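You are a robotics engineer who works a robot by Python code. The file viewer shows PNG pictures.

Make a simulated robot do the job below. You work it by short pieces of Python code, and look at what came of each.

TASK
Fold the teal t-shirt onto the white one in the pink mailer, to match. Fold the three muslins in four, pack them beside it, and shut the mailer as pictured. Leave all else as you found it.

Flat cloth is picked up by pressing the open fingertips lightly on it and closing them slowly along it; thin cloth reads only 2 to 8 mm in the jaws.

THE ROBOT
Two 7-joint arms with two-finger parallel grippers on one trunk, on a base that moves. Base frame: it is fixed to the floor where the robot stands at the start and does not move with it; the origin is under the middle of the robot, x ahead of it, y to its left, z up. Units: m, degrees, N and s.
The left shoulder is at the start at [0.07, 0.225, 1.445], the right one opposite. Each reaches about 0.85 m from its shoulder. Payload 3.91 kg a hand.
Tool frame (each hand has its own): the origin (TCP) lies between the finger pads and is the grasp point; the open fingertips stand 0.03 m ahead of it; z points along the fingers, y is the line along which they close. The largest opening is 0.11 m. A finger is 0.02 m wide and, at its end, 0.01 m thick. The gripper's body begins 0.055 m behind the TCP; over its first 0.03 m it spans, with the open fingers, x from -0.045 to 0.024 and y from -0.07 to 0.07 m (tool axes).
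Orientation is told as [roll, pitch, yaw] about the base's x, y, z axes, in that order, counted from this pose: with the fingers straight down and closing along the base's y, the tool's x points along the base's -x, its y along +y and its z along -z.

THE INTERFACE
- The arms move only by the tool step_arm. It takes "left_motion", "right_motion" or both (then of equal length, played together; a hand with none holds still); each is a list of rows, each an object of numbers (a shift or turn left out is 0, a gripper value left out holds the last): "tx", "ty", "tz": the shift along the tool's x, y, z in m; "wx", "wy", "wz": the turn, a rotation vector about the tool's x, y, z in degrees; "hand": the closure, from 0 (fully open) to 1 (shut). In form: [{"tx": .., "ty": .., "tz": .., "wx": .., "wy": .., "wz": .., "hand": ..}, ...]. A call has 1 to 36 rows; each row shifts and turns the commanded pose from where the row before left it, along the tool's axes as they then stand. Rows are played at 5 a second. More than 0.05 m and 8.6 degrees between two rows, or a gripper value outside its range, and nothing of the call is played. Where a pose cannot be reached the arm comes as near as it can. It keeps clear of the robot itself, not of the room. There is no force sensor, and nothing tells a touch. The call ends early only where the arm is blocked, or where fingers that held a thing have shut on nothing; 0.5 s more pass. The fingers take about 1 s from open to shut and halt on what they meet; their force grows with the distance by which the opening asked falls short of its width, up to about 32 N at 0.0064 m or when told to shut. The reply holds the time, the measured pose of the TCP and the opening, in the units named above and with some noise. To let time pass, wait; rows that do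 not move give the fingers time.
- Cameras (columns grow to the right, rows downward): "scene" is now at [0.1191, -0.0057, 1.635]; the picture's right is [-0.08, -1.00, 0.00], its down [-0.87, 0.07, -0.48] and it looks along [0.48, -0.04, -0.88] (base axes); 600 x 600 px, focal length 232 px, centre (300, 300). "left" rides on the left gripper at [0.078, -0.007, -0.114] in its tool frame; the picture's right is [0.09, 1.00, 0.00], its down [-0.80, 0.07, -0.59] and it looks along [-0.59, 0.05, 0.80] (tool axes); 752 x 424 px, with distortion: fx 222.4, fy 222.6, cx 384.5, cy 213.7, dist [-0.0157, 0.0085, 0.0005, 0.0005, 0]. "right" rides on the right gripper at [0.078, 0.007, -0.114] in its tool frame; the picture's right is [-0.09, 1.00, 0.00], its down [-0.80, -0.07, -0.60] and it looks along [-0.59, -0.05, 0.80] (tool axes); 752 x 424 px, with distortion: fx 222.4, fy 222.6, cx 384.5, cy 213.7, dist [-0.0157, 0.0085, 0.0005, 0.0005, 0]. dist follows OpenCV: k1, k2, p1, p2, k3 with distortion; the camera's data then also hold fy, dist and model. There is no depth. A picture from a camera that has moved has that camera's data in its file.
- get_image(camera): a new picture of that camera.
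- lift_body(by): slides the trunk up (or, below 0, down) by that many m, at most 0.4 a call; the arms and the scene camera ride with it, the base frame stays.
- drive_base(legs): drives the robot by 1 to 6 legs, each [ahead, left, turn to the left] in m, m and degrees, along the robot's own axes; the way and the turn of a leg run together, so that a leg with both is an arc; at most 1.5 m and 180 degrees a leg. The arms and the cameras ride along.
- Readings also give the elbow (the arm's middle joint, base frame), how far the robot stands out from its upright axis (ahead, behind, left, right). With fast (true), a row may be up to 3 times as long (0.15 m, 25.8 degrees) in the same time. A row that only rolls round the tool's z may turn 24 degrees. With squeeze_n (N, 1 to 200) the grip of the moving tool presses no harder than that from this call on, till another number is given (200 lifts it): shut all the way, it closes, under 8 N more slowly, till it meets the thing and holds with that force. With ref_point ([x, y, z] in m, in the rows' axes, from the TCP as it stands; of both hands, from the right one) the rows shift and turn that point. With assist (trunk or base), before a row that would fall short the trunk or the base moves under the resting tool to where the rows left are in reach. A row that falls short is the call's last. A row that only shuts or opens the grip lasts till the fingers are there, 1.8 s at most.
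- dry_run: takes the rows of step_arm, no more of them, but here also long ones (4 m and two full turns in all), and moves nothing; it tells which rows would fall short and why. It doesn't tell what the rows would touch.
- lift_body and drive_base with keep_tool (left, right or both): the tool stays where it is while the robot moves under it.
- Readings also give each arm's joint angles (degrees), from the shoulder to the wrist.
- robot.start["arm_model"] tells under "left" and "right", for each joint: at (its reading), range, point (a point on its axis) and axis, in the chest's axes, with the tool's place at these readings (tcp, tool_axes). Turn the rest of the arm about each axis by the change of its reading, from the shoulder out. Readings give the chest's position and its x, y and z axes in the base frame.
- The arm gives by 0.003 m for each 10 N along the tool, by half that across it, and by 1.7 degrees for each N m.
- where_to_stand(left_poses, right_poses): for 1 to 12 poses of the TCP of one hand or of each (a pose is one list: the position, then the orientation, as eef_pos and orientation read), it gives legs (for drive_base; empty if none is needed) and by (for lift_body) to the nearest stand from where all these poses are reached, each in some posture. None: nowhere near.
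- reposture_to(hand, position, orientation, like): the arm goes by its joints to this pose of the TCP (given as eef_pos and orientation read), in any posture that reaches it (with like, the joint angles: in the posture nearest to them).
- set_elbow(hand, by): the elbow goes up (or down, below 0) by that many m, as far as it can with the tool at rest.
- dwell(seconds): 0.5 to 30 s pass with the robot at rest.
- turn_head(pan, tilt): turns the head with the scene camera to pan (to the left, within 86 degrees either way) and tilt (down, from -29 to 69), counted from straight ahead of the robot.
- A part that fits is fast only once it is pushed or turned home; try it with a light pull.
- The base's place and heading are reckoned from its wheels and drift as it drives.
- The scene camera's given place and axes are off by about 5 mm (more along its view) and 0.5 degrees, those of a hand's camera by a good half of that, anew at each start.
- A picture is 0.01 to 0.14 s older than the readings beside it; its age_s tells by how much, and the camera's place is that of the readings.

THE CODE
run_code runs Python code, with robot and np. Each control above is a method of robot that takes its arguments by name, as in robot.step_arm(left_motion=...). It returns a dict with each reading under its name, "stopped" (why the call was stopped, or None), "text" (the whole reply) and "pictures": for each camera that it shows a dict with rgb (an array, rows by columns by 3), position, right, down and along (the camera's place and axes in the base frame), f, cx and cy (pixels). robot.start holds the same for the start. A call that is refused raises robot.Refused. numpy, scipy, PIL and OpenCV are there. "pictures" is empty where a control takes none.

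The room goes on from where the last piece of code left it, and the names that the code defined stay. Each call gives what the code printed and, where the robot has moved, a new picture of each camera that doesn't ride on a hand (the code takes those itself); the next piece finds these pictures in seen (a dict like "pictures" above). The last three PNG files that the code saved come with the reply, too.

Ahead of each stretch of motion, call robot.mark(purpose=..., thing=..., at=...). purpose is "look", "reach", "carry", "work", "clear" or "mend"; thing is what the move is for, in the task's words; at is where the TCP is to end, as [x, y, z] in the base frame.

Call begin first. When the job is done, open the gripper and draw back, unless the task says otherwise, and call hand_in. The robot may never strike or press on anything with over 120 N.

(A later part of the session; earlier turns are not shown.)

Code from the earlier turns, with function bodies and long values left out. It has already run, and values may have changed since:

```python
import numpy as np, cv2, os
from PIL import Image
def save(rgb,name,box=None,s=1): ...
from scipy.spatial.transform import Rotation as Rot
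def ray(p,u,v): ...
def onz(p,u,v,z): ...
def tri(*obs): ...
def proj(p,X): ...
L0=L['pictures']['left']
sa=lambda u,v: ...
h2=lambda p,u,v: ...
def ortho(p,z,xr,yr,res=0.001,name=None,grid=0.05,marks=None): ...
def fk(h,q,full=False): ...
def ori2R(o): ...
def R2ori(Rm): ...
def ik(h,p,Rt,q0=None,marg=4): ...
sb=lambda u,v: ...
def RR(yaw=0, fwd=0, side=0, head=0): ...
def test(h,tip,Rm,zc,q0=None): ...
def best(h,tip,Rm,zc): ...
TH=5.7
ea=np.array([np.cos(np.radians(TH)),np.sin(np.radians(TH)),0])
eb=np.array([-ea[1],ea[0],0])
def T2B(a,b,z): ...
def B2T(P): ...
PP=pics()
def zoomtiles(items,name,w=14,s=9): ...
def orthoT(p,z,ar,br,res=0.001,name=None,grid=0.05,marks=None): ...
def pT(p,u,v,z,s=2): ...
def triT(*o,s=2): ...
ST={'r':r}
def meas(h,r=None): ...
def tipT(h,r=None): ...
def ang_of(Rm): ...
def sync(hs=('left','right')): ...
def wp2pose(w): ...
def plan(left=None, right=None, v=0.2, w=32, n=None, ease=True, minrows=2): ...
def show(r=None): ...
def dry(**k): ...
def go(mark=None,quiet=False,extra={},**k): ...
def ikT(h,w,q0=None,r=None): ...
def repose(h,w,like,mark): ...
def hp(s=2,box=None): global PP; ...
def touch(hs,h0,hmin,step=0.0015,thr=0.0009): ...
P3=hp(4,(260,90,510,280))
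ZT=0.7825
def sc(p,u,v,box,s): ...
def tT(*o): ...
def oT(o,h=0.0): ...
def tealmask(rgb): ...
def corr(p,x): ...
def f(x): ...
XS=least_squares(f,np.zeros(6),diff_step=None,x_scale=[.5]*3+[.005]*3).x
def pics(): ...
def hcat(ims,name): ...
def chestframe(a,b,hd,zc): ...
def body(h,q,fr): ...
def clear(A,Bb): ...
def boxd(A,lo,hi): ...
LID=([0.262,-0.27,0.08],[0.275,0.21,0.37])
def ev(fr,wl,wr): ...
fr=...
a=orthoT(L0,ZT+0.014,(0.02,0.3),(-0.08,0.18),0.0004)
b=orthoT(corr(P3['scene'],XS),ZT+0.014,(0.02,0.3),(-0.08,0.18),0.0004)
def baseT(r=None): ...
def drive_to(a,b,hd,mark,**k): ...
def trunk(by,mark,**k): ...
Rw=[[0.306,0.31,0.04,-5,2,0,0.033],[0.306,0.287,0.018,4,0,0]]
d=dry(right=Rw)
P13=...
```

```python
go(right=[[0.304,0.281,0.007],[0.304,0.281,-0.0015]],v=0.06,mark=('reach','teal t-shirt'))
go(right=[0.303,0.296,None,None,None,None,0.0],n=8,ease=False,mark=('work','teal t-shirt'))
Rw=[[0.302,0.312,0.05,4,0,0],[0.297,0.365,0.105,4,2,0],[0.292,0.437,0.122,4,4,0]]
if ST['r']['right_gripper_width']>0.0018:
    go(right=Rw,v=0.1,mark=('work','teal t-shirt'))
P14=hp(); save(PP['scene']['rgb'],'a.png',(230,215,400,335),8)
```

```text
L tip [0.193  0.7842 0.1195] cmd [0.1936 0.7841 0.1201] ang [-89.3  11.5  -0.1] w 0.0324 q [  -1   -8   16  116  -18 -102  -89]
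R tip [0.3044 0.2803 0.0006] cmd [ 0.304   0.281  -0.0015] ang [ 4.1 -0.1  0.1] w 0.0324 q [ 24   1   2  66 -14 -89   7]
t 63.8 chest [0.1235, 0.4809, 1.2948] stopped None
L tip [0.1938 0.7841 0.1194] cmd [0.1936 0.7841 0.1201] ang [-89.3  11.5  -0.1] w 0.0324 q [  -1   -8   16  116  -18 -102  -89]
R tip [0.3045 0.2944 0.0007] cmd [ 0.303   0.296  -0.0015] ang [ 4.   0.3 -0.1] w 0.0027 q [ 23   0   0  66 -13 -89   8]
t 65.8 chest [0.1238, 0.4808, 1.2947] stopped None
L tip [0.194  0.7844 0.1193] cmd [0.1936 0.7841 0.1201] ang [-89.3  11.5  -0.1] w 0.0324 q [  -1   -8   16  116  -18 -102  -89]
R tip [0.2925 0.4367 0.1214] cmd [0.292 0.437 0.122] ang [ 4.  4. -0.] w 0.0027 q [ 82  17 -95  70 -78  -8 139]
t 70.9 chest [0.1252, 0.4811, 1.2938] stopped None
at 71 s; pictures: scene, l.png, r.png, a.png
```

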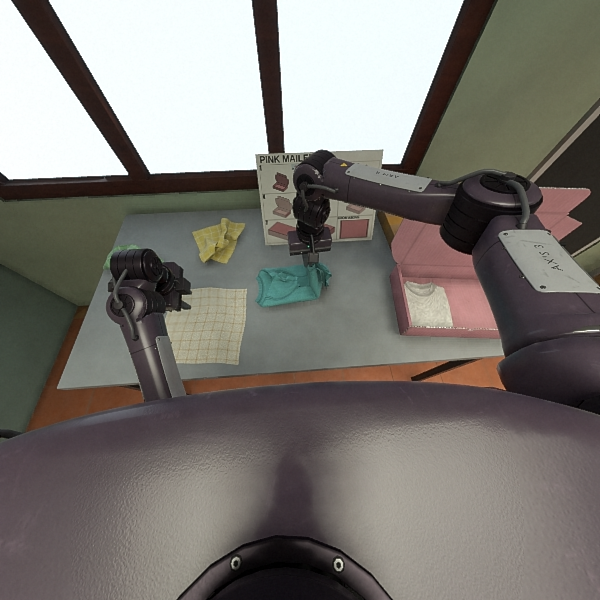

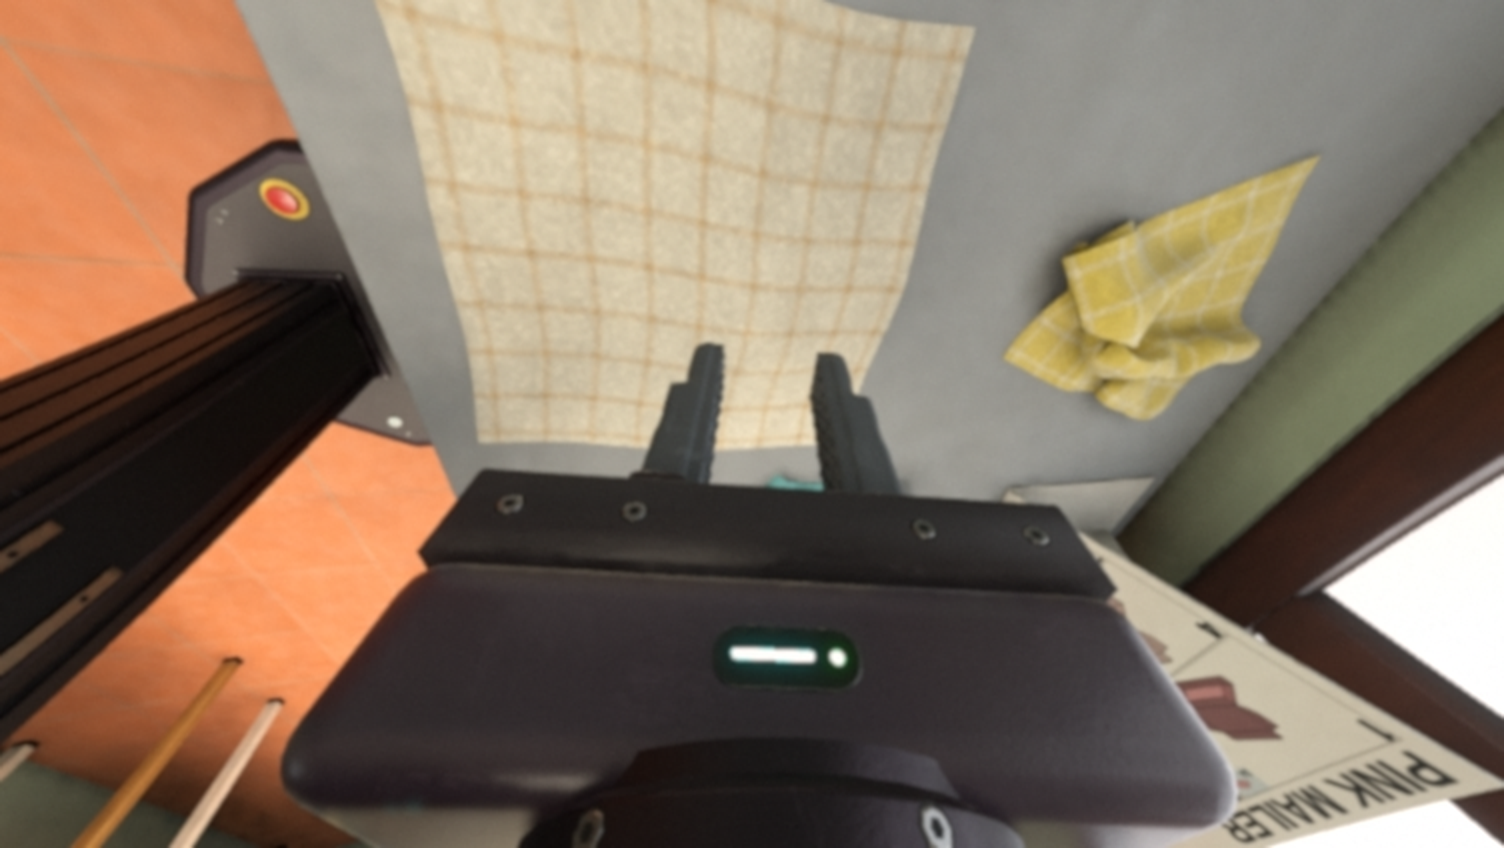

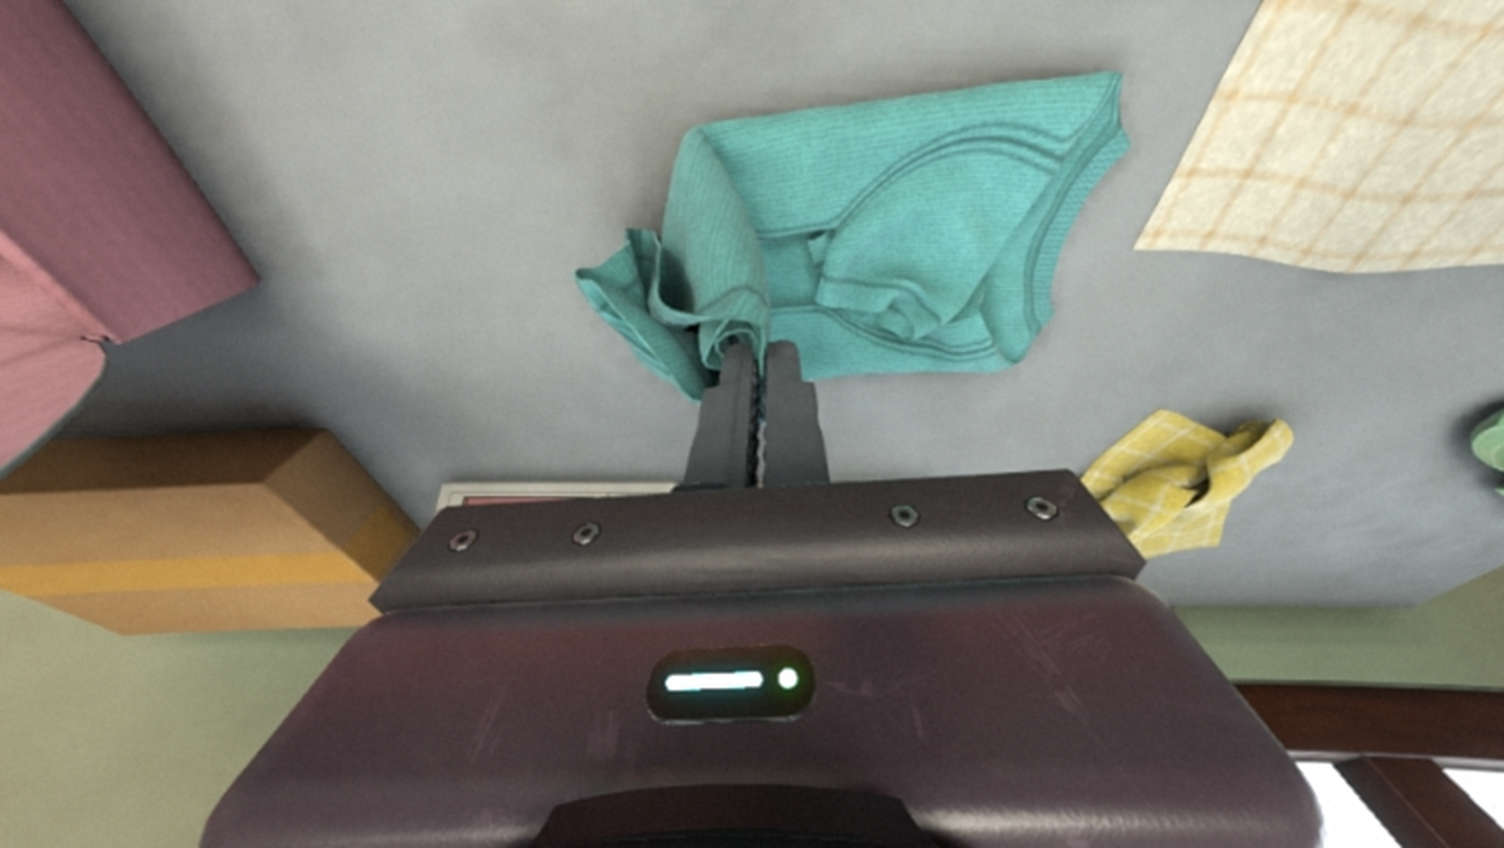

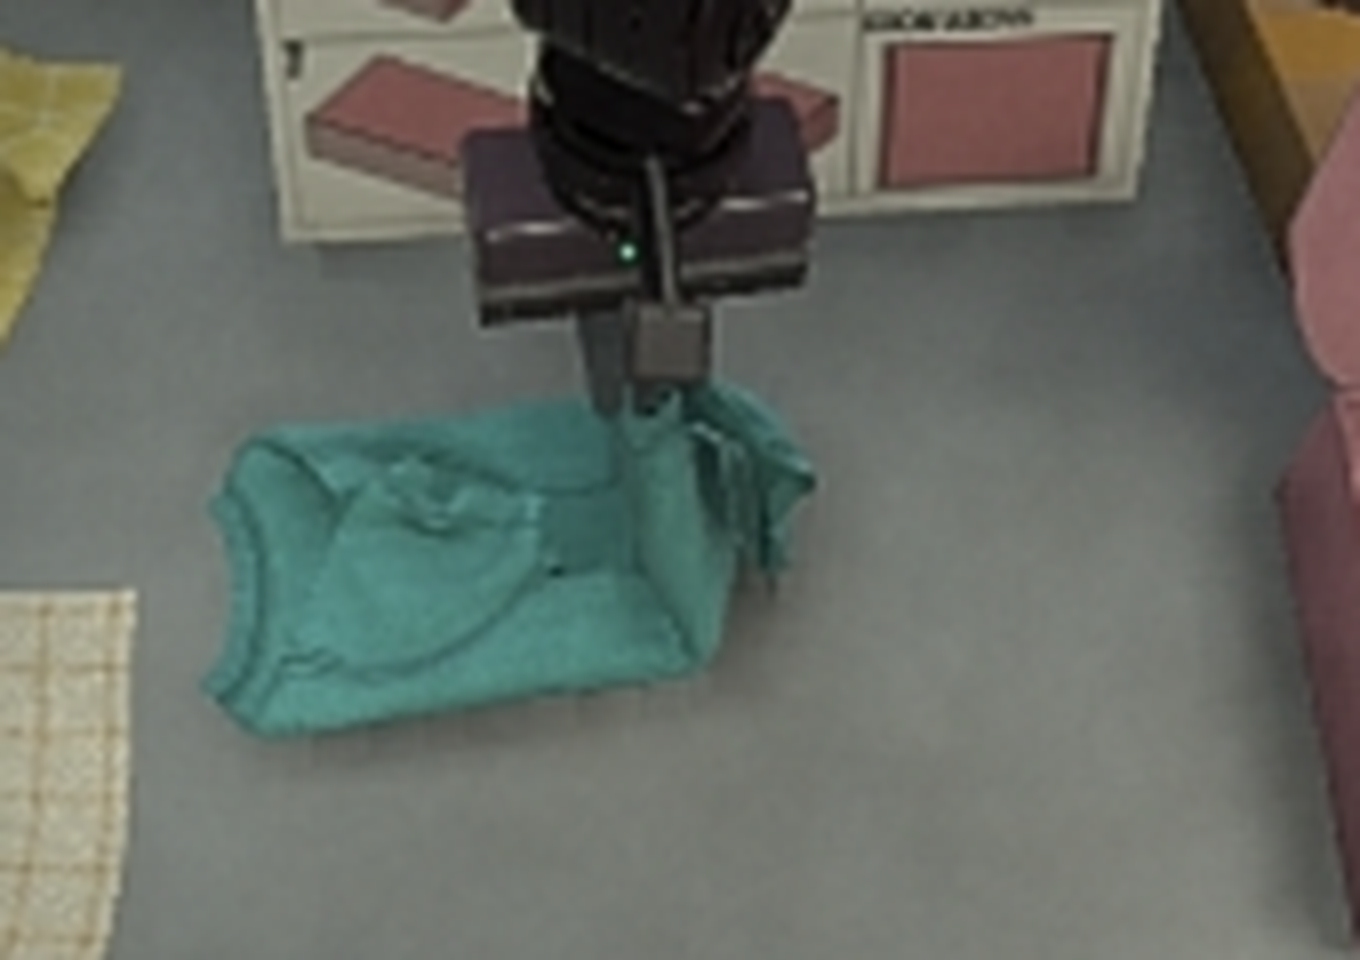

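```python
print(ST['r']['right_elbow'],B2T(ST['r']['right_elbow'])-[0,0,ZT])
save(P14['right']['rgb'],'a.png',(270,45,440,215),8)
hcat([Image.fromarray(np.asarray(p['scene']['rgb']).astype(np.uint8)).crop((370,170,600,350)).resize((805,630),Image.LANCZOS) for p in (P13,P14)],'b.png')
S=P14['scene']; bx=(230,215)
print(tT(h2(P14['right'],576,272),sc(S,815,482,bx,8)),tT(h2(P14['right'],628,229),sc(S,790,565,bx,8)))
```

```text
[0.508, 0.224, 1.249] [0.09588174 0.21554279 0.4665    ]
(array([0.2671, 0.3639, 0.0928]), [0.0003, 0.0003]) (array([0.2717, 0.3654, 0.0241]), [0.0009, 0.0009])
at 71 s; pictures: a.png, b.png
```

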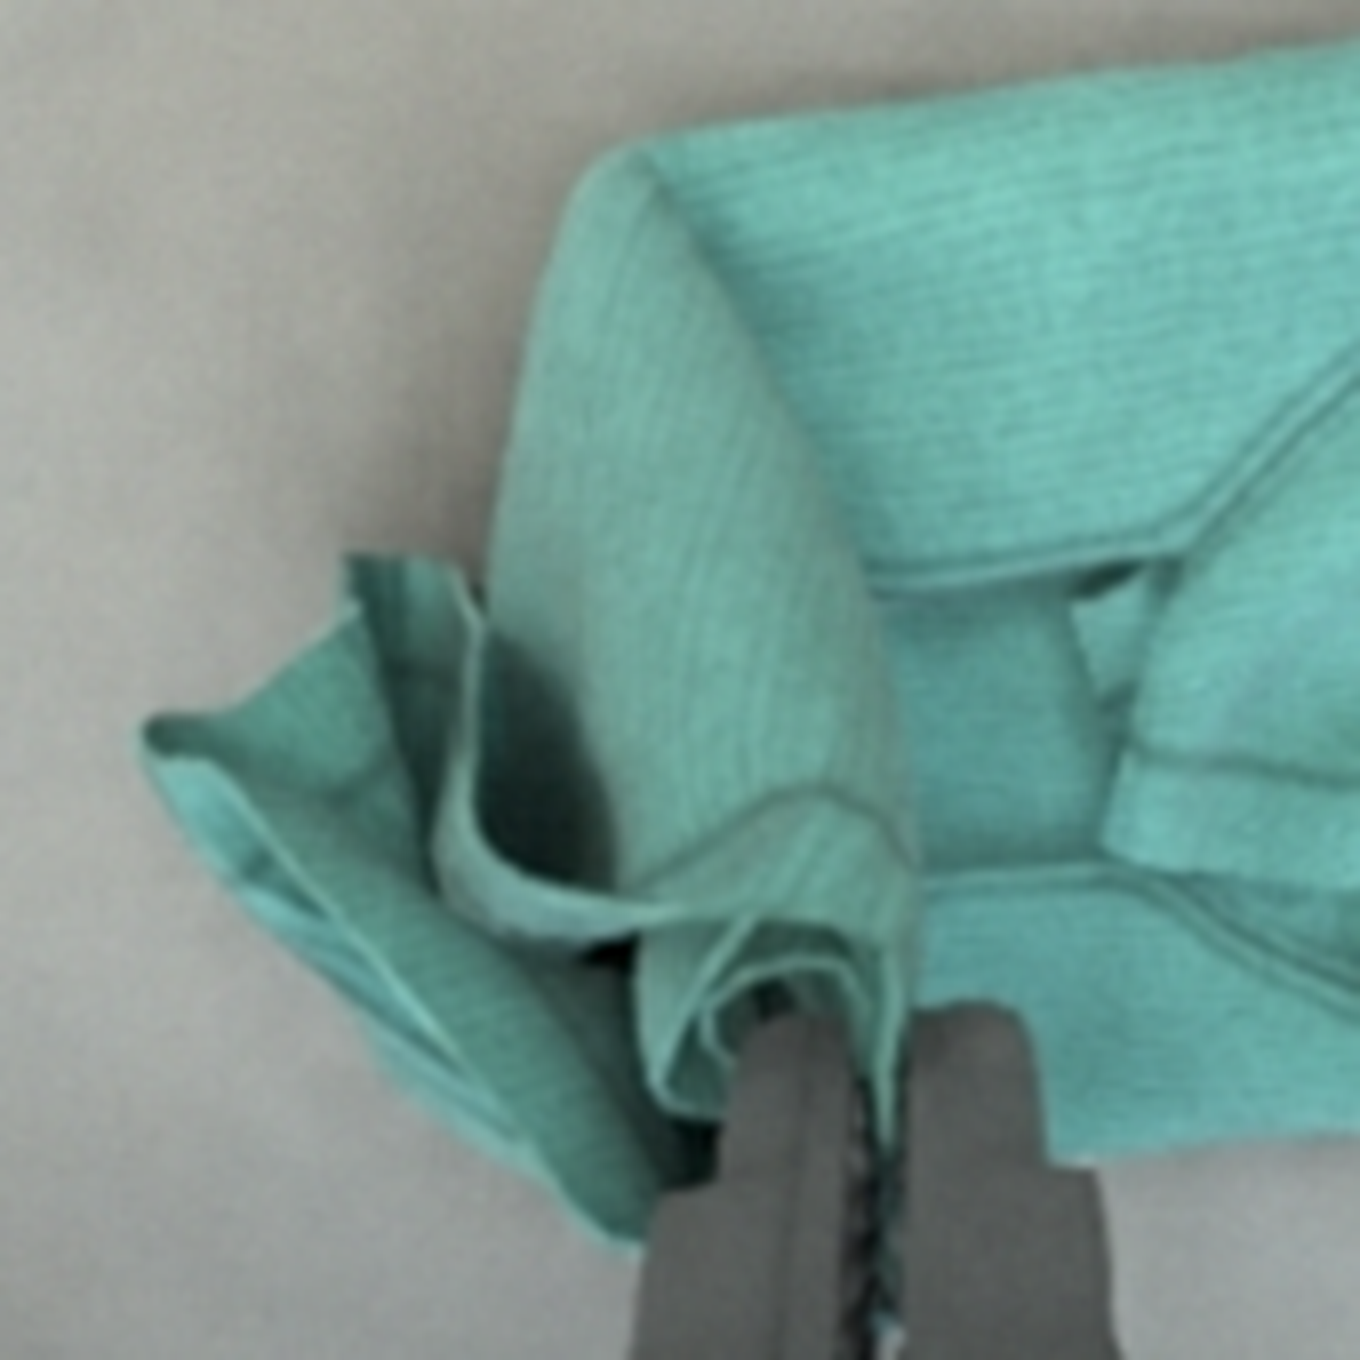

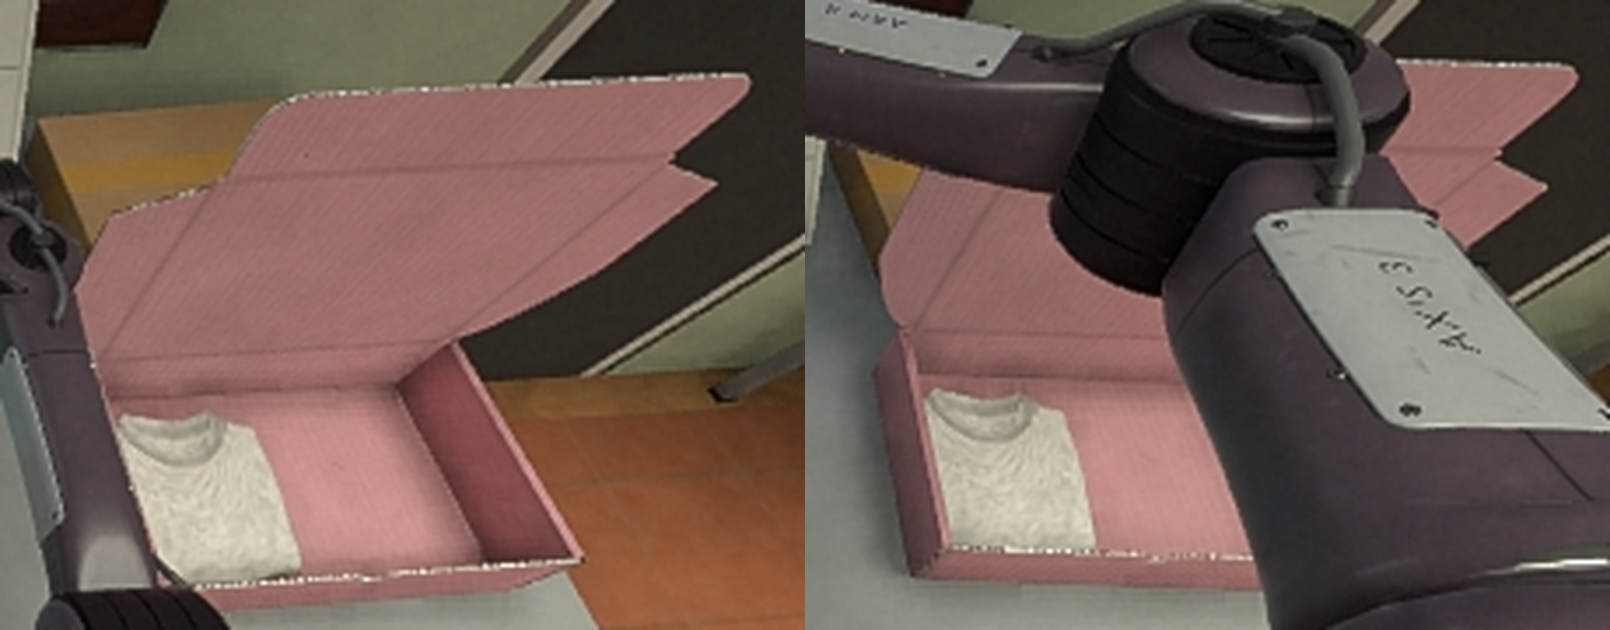

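```python
hcat([orthoT(p['scene'],ZT,(-0.05,0.55),(-0.35,0.3),0.0008) for p in (P13,P14)],'a.png')
hcat([orthoT(p['right'],ZT,(0.1,0.55),(0.0,0.4),0.0006) for p in (P13,P14)],'b.png')
print(oT(h2(P13['right'],377,254),0.0),oT(h2(P14['right'],260,280),0.0))
print(ST['r']['text'])
```

```text
[0.2681 0.1495 0.    ] [0.3029 0.1316 0.    ]
clock: 70.9
left_eef_pos: [0.5432, 0.7992, 0.9312]
left_orientation: [11.5, -0.2, -83.6]
left_gripper_width: 0.0324
left_joint angles: [-0.9, -7.7, 16.0, 116.1, -17.6, -102.4, -89.1]
left_elbow: [0.188, 0.678, 0.995]
right_eef_pos: [0.6796, 0.4634, 0.9338]
right_orientation: [-0.3, -4.0, 9.7]
right_gripper_width: 0.0027
right_joint angles: [81.5, 16.7, -94.9, 69.9, -77.8, -8.5, 138.6]
right_elbow: [0.508, 0.224, 1.249]
right joints allow a turn about the tool's z of: [30.0, -340.0]
trunk travel left (down, up): [-0.79, 0.15]
robot x, y, heading: [0.1207, 0.4821, 5.4]
stands out: [0.6, 0.26, 0.38, 0.36]
chest position: [0.1252, 0.4811, 1.2938]
chest axes: [[0.9955, 0.095, -0.0023], [-0.095, 0.9955, -0.0002], [0.0023, 0.0004, 1.0]]
head pan, tilt: [-4.8, 61.1]
at 71 s; pictures: a.png, b.png
```

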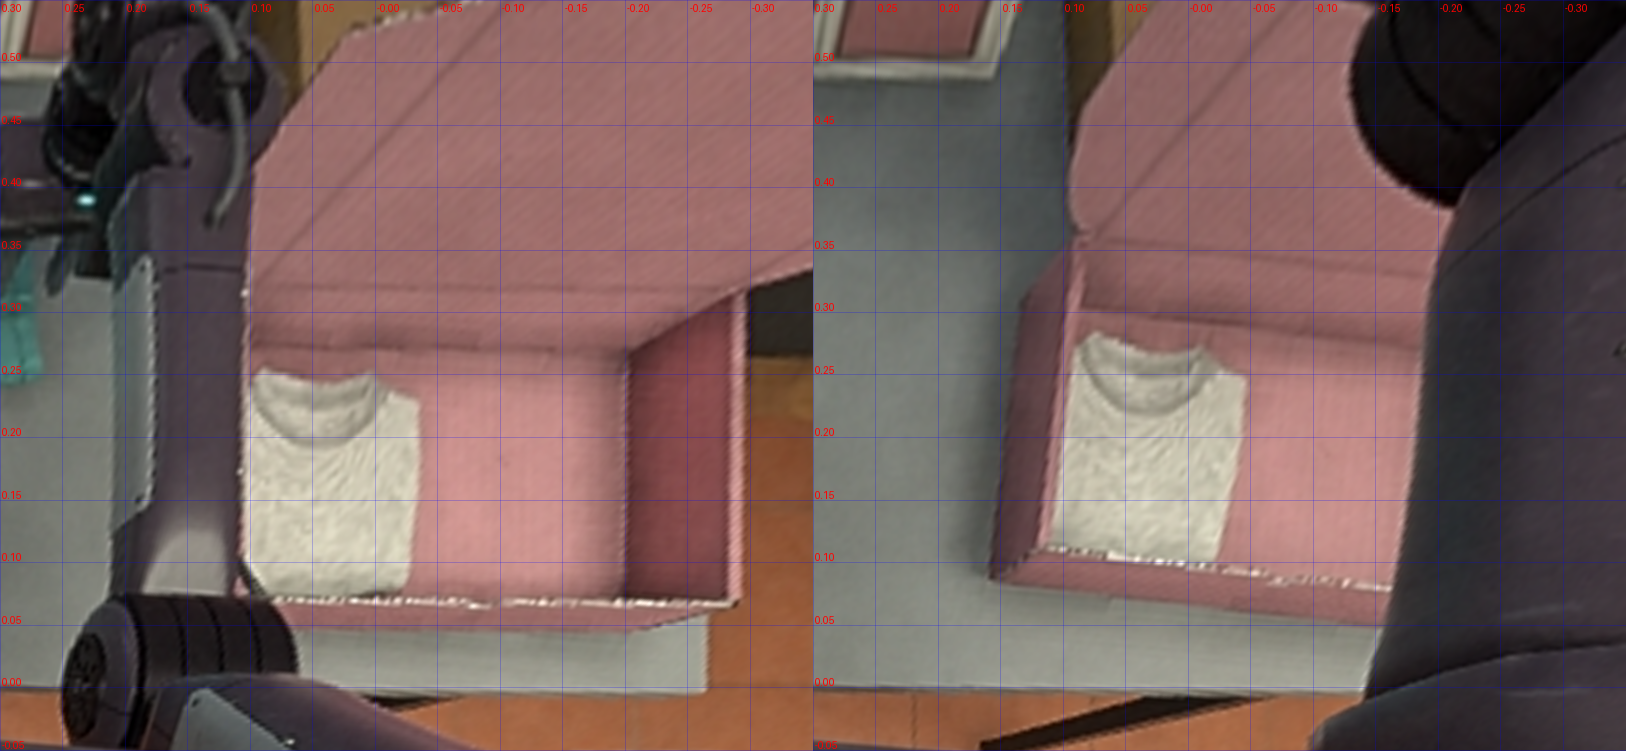

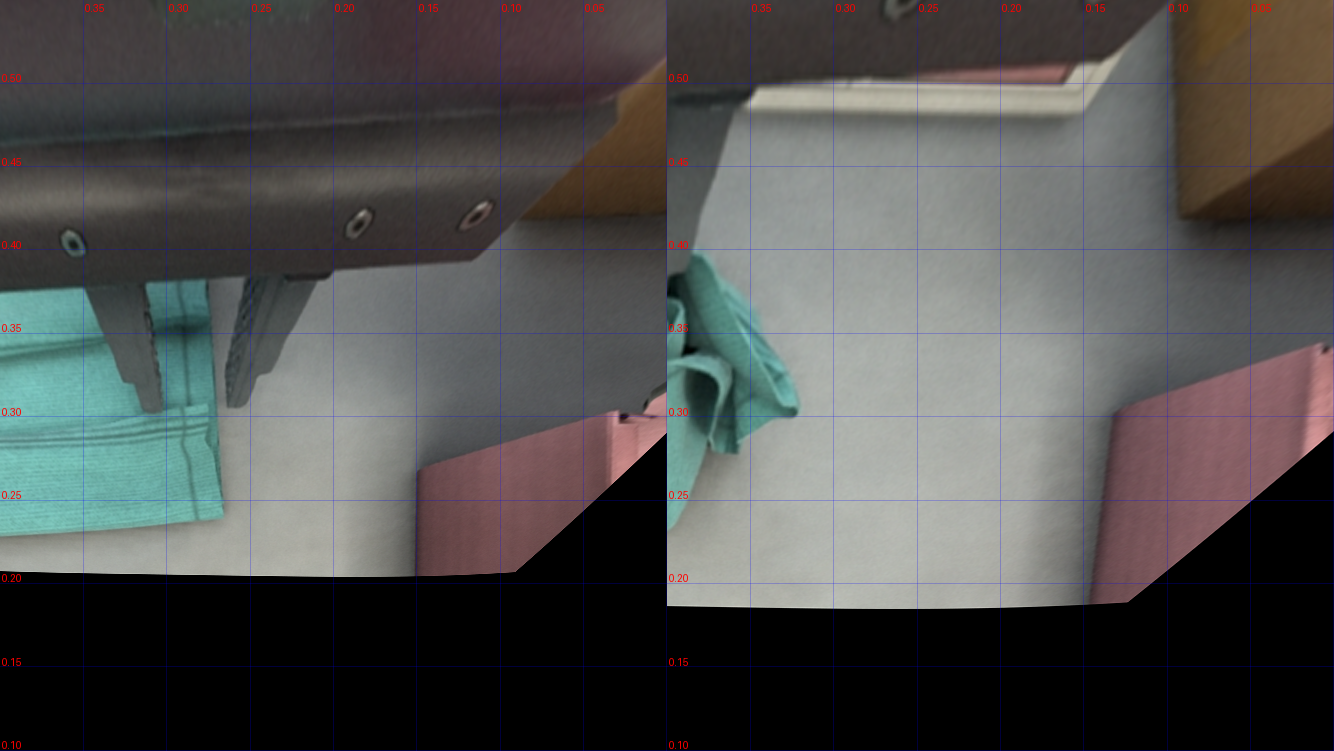

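```python
Rw=[[0.288,0.50,0.103,4,6,0],[0.285,0.555,0.06,4,6,0],[0.284,0.578,0.028,4,6,0]]
d=dry(right=Rw,v=0.1); print({k:v for k,v in d.items() if k!='text'})
q=ST['r']['right_joint angles']
for w in Rw:
    q,e=ikT('right',w,q); A=body('right',q,ST['r']); print(q.round(),round(e,1),A[0][4].round(3),clear(A,body('left',ST['r']['left_joint angles'],ST['r'])).round(3))
```

```text
rows 10 every row is in reach
{'stopped': None, 'every row is in reach': '', 'pictures': {}}
[ 79.   7. -96.  63. -75. -11. 142.] 0.0 [0.102 0.267 0.454] 0.171
[ 75.  -6. -99.  48. -71. -11. 139.] 0.0 [0.094 0.333 0.432] 0.127
[  71.  -14. -102.   35.  -67.   -9.  135.] 0.0 [0.078 0.373 0.415] 0.11
at 71 s; pictures: scene
```

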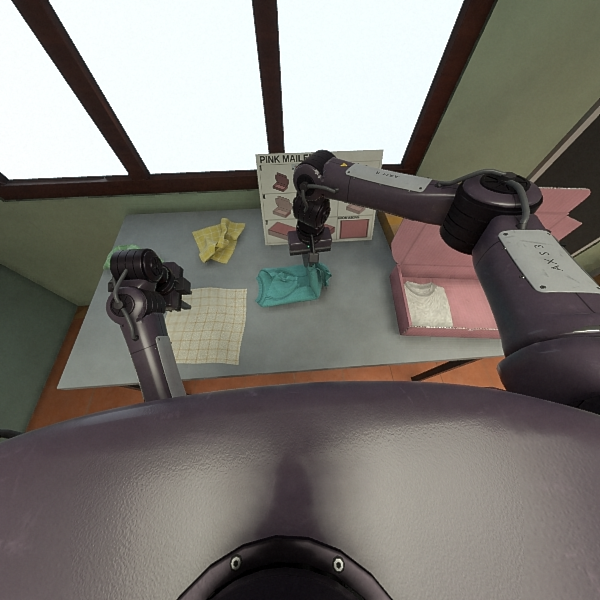

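```python
go(right=Rw,v=0.1,mark=('work','teal t-shirt'))
P15=hp(); save(PP['scene']['rgb'],'a.png',(230,215,400,335),8)
```

```text
L tip [0.1941 0.7847 0.1192] cmd [0.1936 0.7841 0.1201] ang [-89.3  11.5  -0.2] w 0.0324 q [  -1   -8   16  116  -18 -102  -89]
R tip [0.2843 0.5779 0.027 ] cmd [0.284 0.578 0.028] ang [4.  6.  0.1] w 0.0027 q [  72  -13 -104   36  -66   -8  137]
t 73.8 chest [0.1249, 0.4817, 1.2949] stopped None
at 74 s; pictures: scene, l.png, r.png, a.png
```

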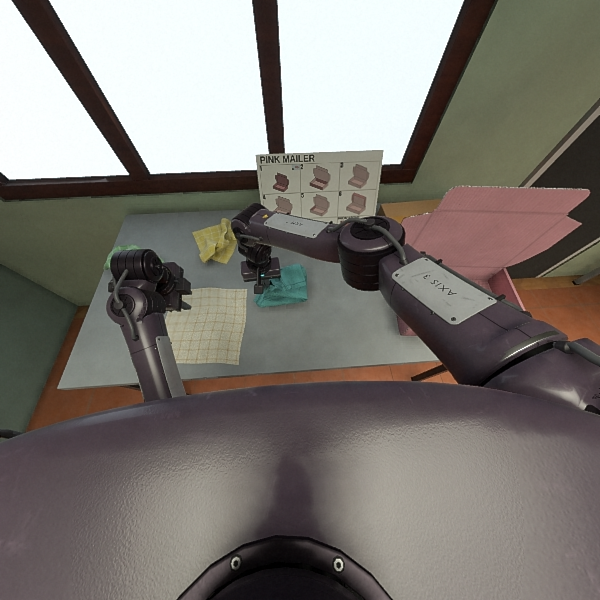

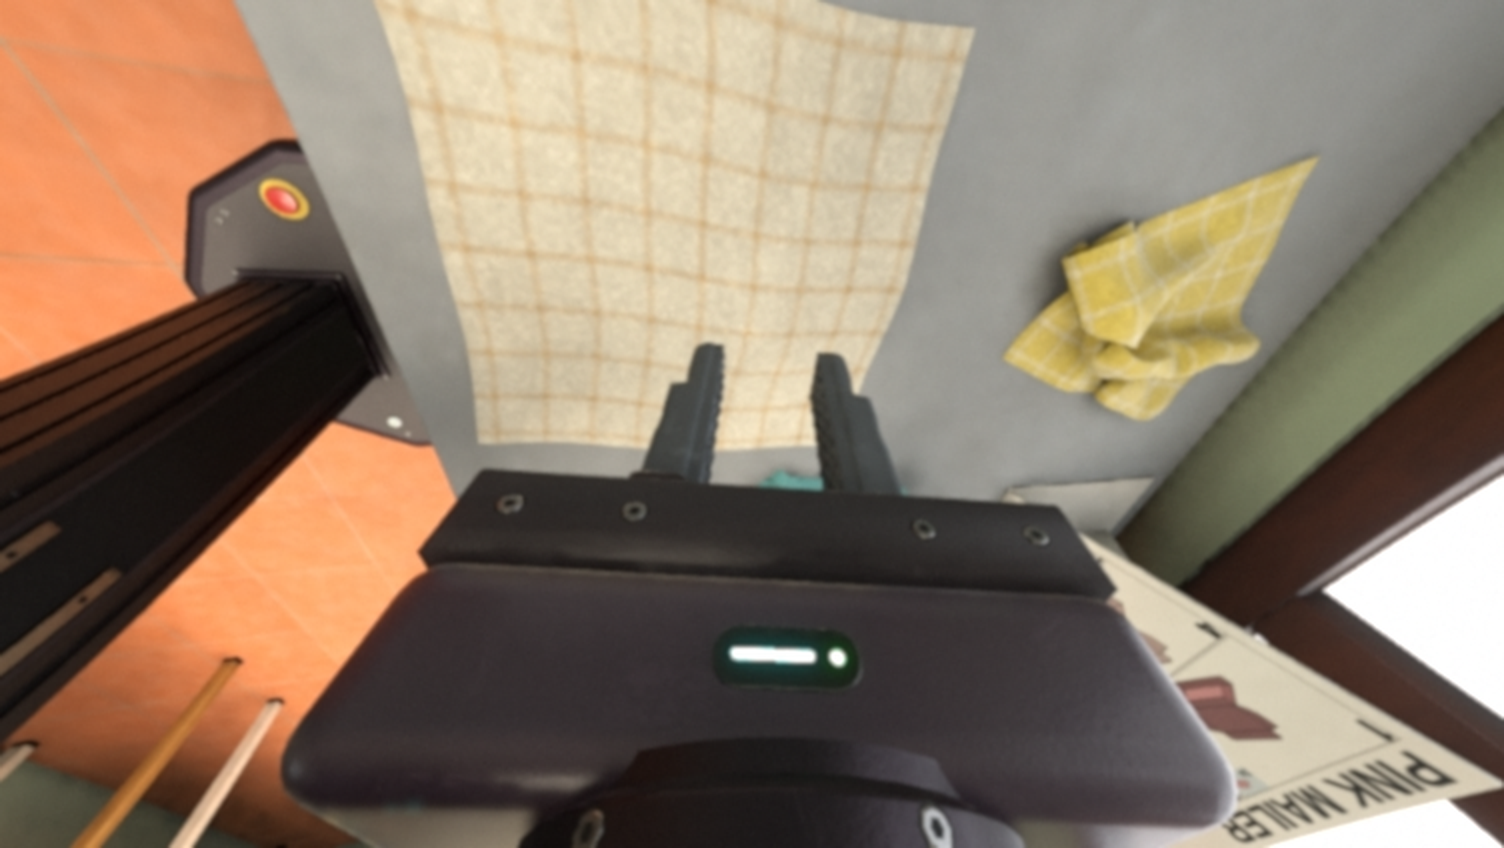

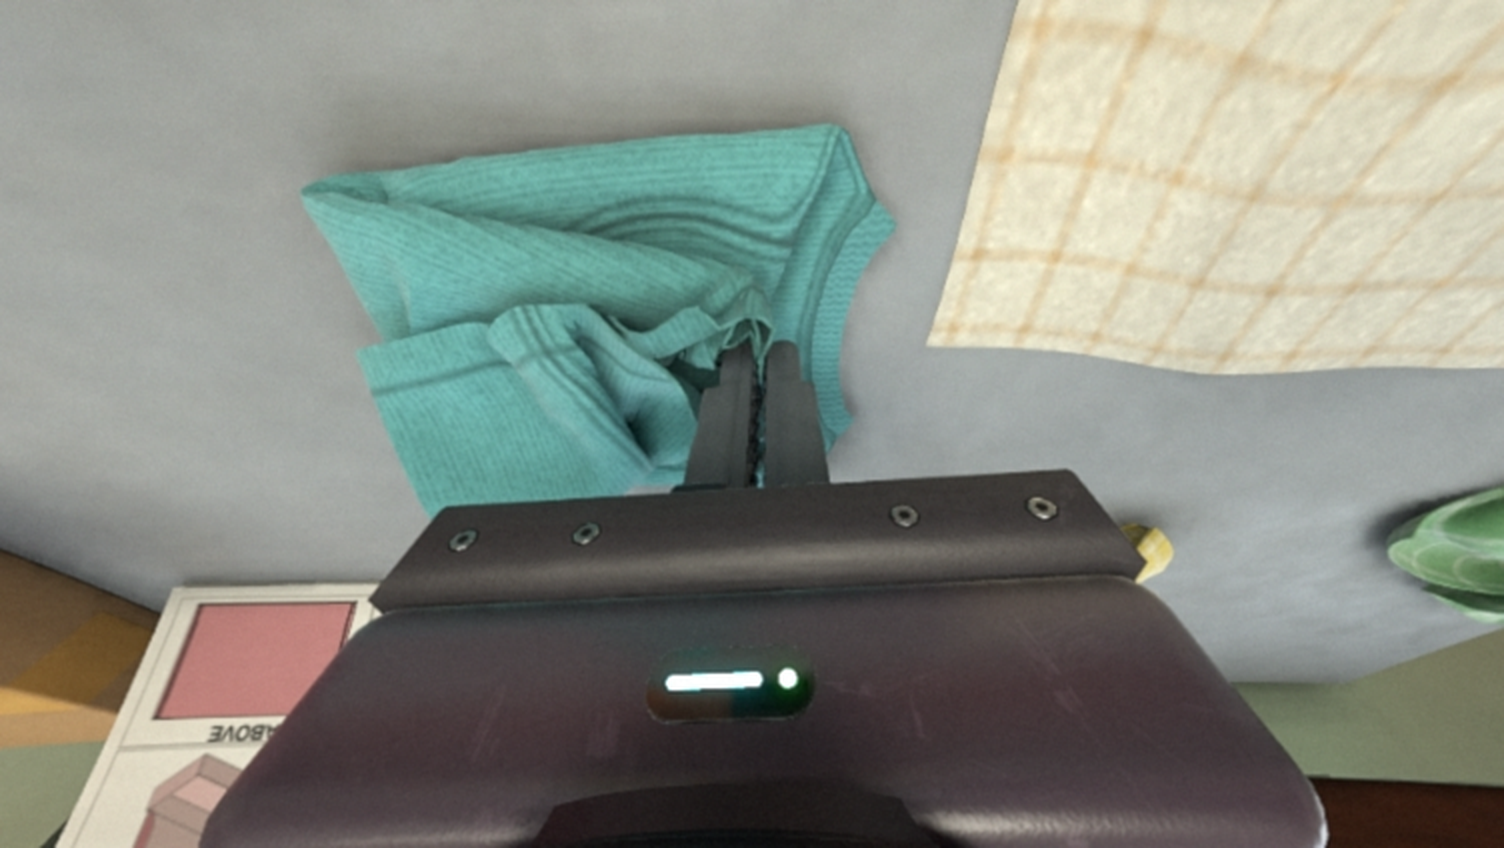

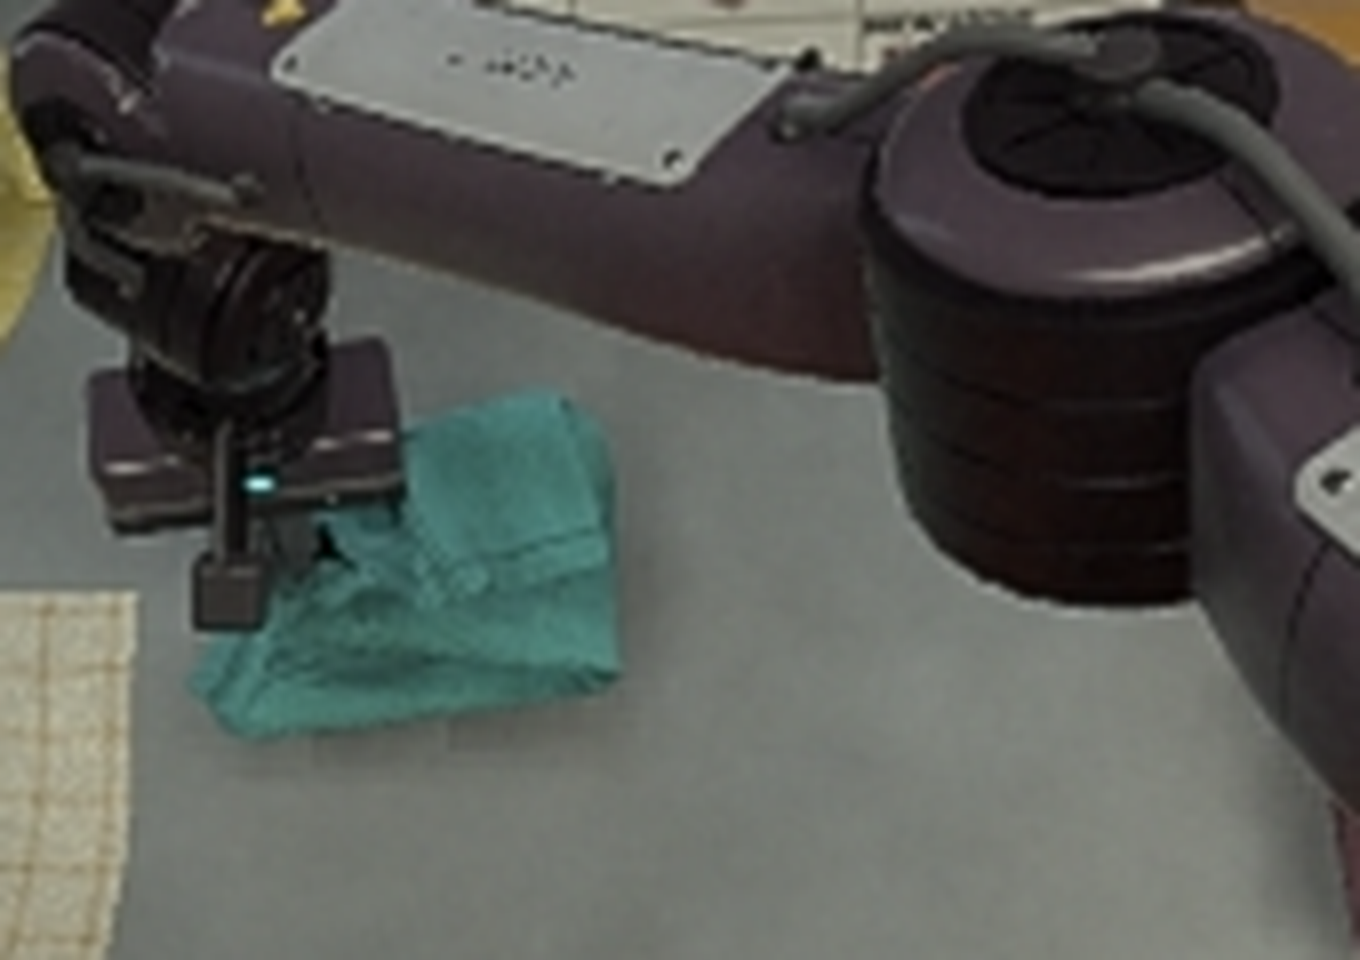

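```python
def ev2(fr,wl,wr):
    ql,el=ikT('left',wl,[35,15,-30,60,0,-80,-100],fr); qr,er=ikT('right',wr,[25,10,-20,80,20,-80,0],fr)
    A=body('left',ql,fr); Bb=body('right',qr,fr)
    return round(el),round(er),float(round(clear(A,Bb),3)),ql.round().astype(int).tolist(),qr.round().astype(int).tolist()
for a,b,hd,zc in [(-0.26,0.75,-30,1.295),(-0.26,0.80,-30,1.295),(-0.26,0.8,-38,1.295),(-0.26,0.85,-42,1.295),(-0.26,0.9,-48,1.295)]:
    fr=chestframe(a,b,hd,zc)
    print(a,b,hd,zc)
    for fl,f2 in ((0,6),(3,14)):
        print('   ',ev2(fr,[0.35,0.585,0,-176,fl,0],[0.226,0.585,0,4,f2,0]))
```

```text
-0.26 0.75 -30 1.295
    (0, 0, 0.007, [37, -1, -6, 46, -20, -82, -120], [32, -13, -37, 52, -40, -76, 43])
    (0, 0, 0.026, [34, 0, -9, 50, -20, -81, -119], [20, -10, -38, 66, -8, -75, 14])
-0.26 0.8 -30 1.295
    (0, 0, 0.008, [48, -5, -10, 28, -15, -76, -121], [32, -10, -31, 54, -39, -77, 36])
    (0, 0, 0.028, [44, -4, -13, 34, -16, -76, -118], [20, -9, -31, 68, -9, -75, 7])
-0.26 0.8 -38 1.295
    (0, 0, 0.009, [36, 1, -2, 47, -19, -83, -119], [37, -18, -37, 41, -33, -72, 30])
    (0, 0, 0.028, [34, 2, -5, 51, -18, -82, -117], [33, -11, -44, 53, -36, -66, 37])
-0.26 0.85 -42 1.295
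    (0, 3, 0.015, [42, 2, -3, 38, -17, -80, -117], [45, -19, -38, 31, -38, -65, 30])
    (0, 0, 0.03, [39, 2, -5, 43, -16, -79, -115], [39, -12, -43, 44, -38, -61, 35])
-0.26 0.9 -48 1.295
    (0, 23, 0.04, [46, 4, -1, 31, -14, -77, -116], [46, -19, -40, 30, -37, -60, 25])
    (0, 1, 0.034, [43, 4, -4, 36, -14, -77, -114], [47, -19, -42, 28, -35, -55, 25])
at 74 s; pictures: none, as the robot has not moved
```

```python
go(right=[[0.284,0.586,0.032,4,6,0,0.02],[0.28,0.59,0.06,4,7,0,0.033],[0.26,0.58,0.11,15,9,0,0.033]],left=[[0.19,0.79,0.122],[0.19,0.80,0.125,-95],[0.19,0.81,0.13,-112,8,0]],v=0.1,mark=('mend','teal t-shirt'))
drive_to(-0.26,0.77,-30,('mend','teal t-shirt'))
P16=hp(); orthoT(P16['right'],ZT+0.004,(0.15,0.45),(0.35,0.7),0.0004,'a.png')
```

```text
L tip [0.1902 0.8103 0.1292] cmd [0.19 0.81 0.13] ang [-112.1    8.2   -0.3] w 0.0324 q [   4  -10   24  114  -26 -108 -112]
R tip [0.2597 0.5795 0.1096] cmd [0.26 0.58 0.11] ang [15.1  8.9  0. ] w 0.0328 q [ 80  -4 -98  62 -75 -14 140]
t 75.4 chest [0.1249, 0.4815, 1.2949] stopped None
base [ -0.257   0.776 -28.6  ]
L tip [0.283  0.8292 0.1288] cmd [0.283  0.8292 0.1288] ang [-139.8    7.2   -4. ] w 0.0324 q [   3   -8   21  114  -19 -108 -115]
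R tip [0.2353 0.5924 0.1091] cmd [0.2353 0.5924 0.1091] ang [-12.8   7.9  -4.3] w 0.0328 q [ 80  -4 -98  62 -75 -13 140]
t 78.4 chest [0.1023, 0.7474, 1.2947] stopped None
at 78 s; pictures: scene, l.png, r.png, a.png
```

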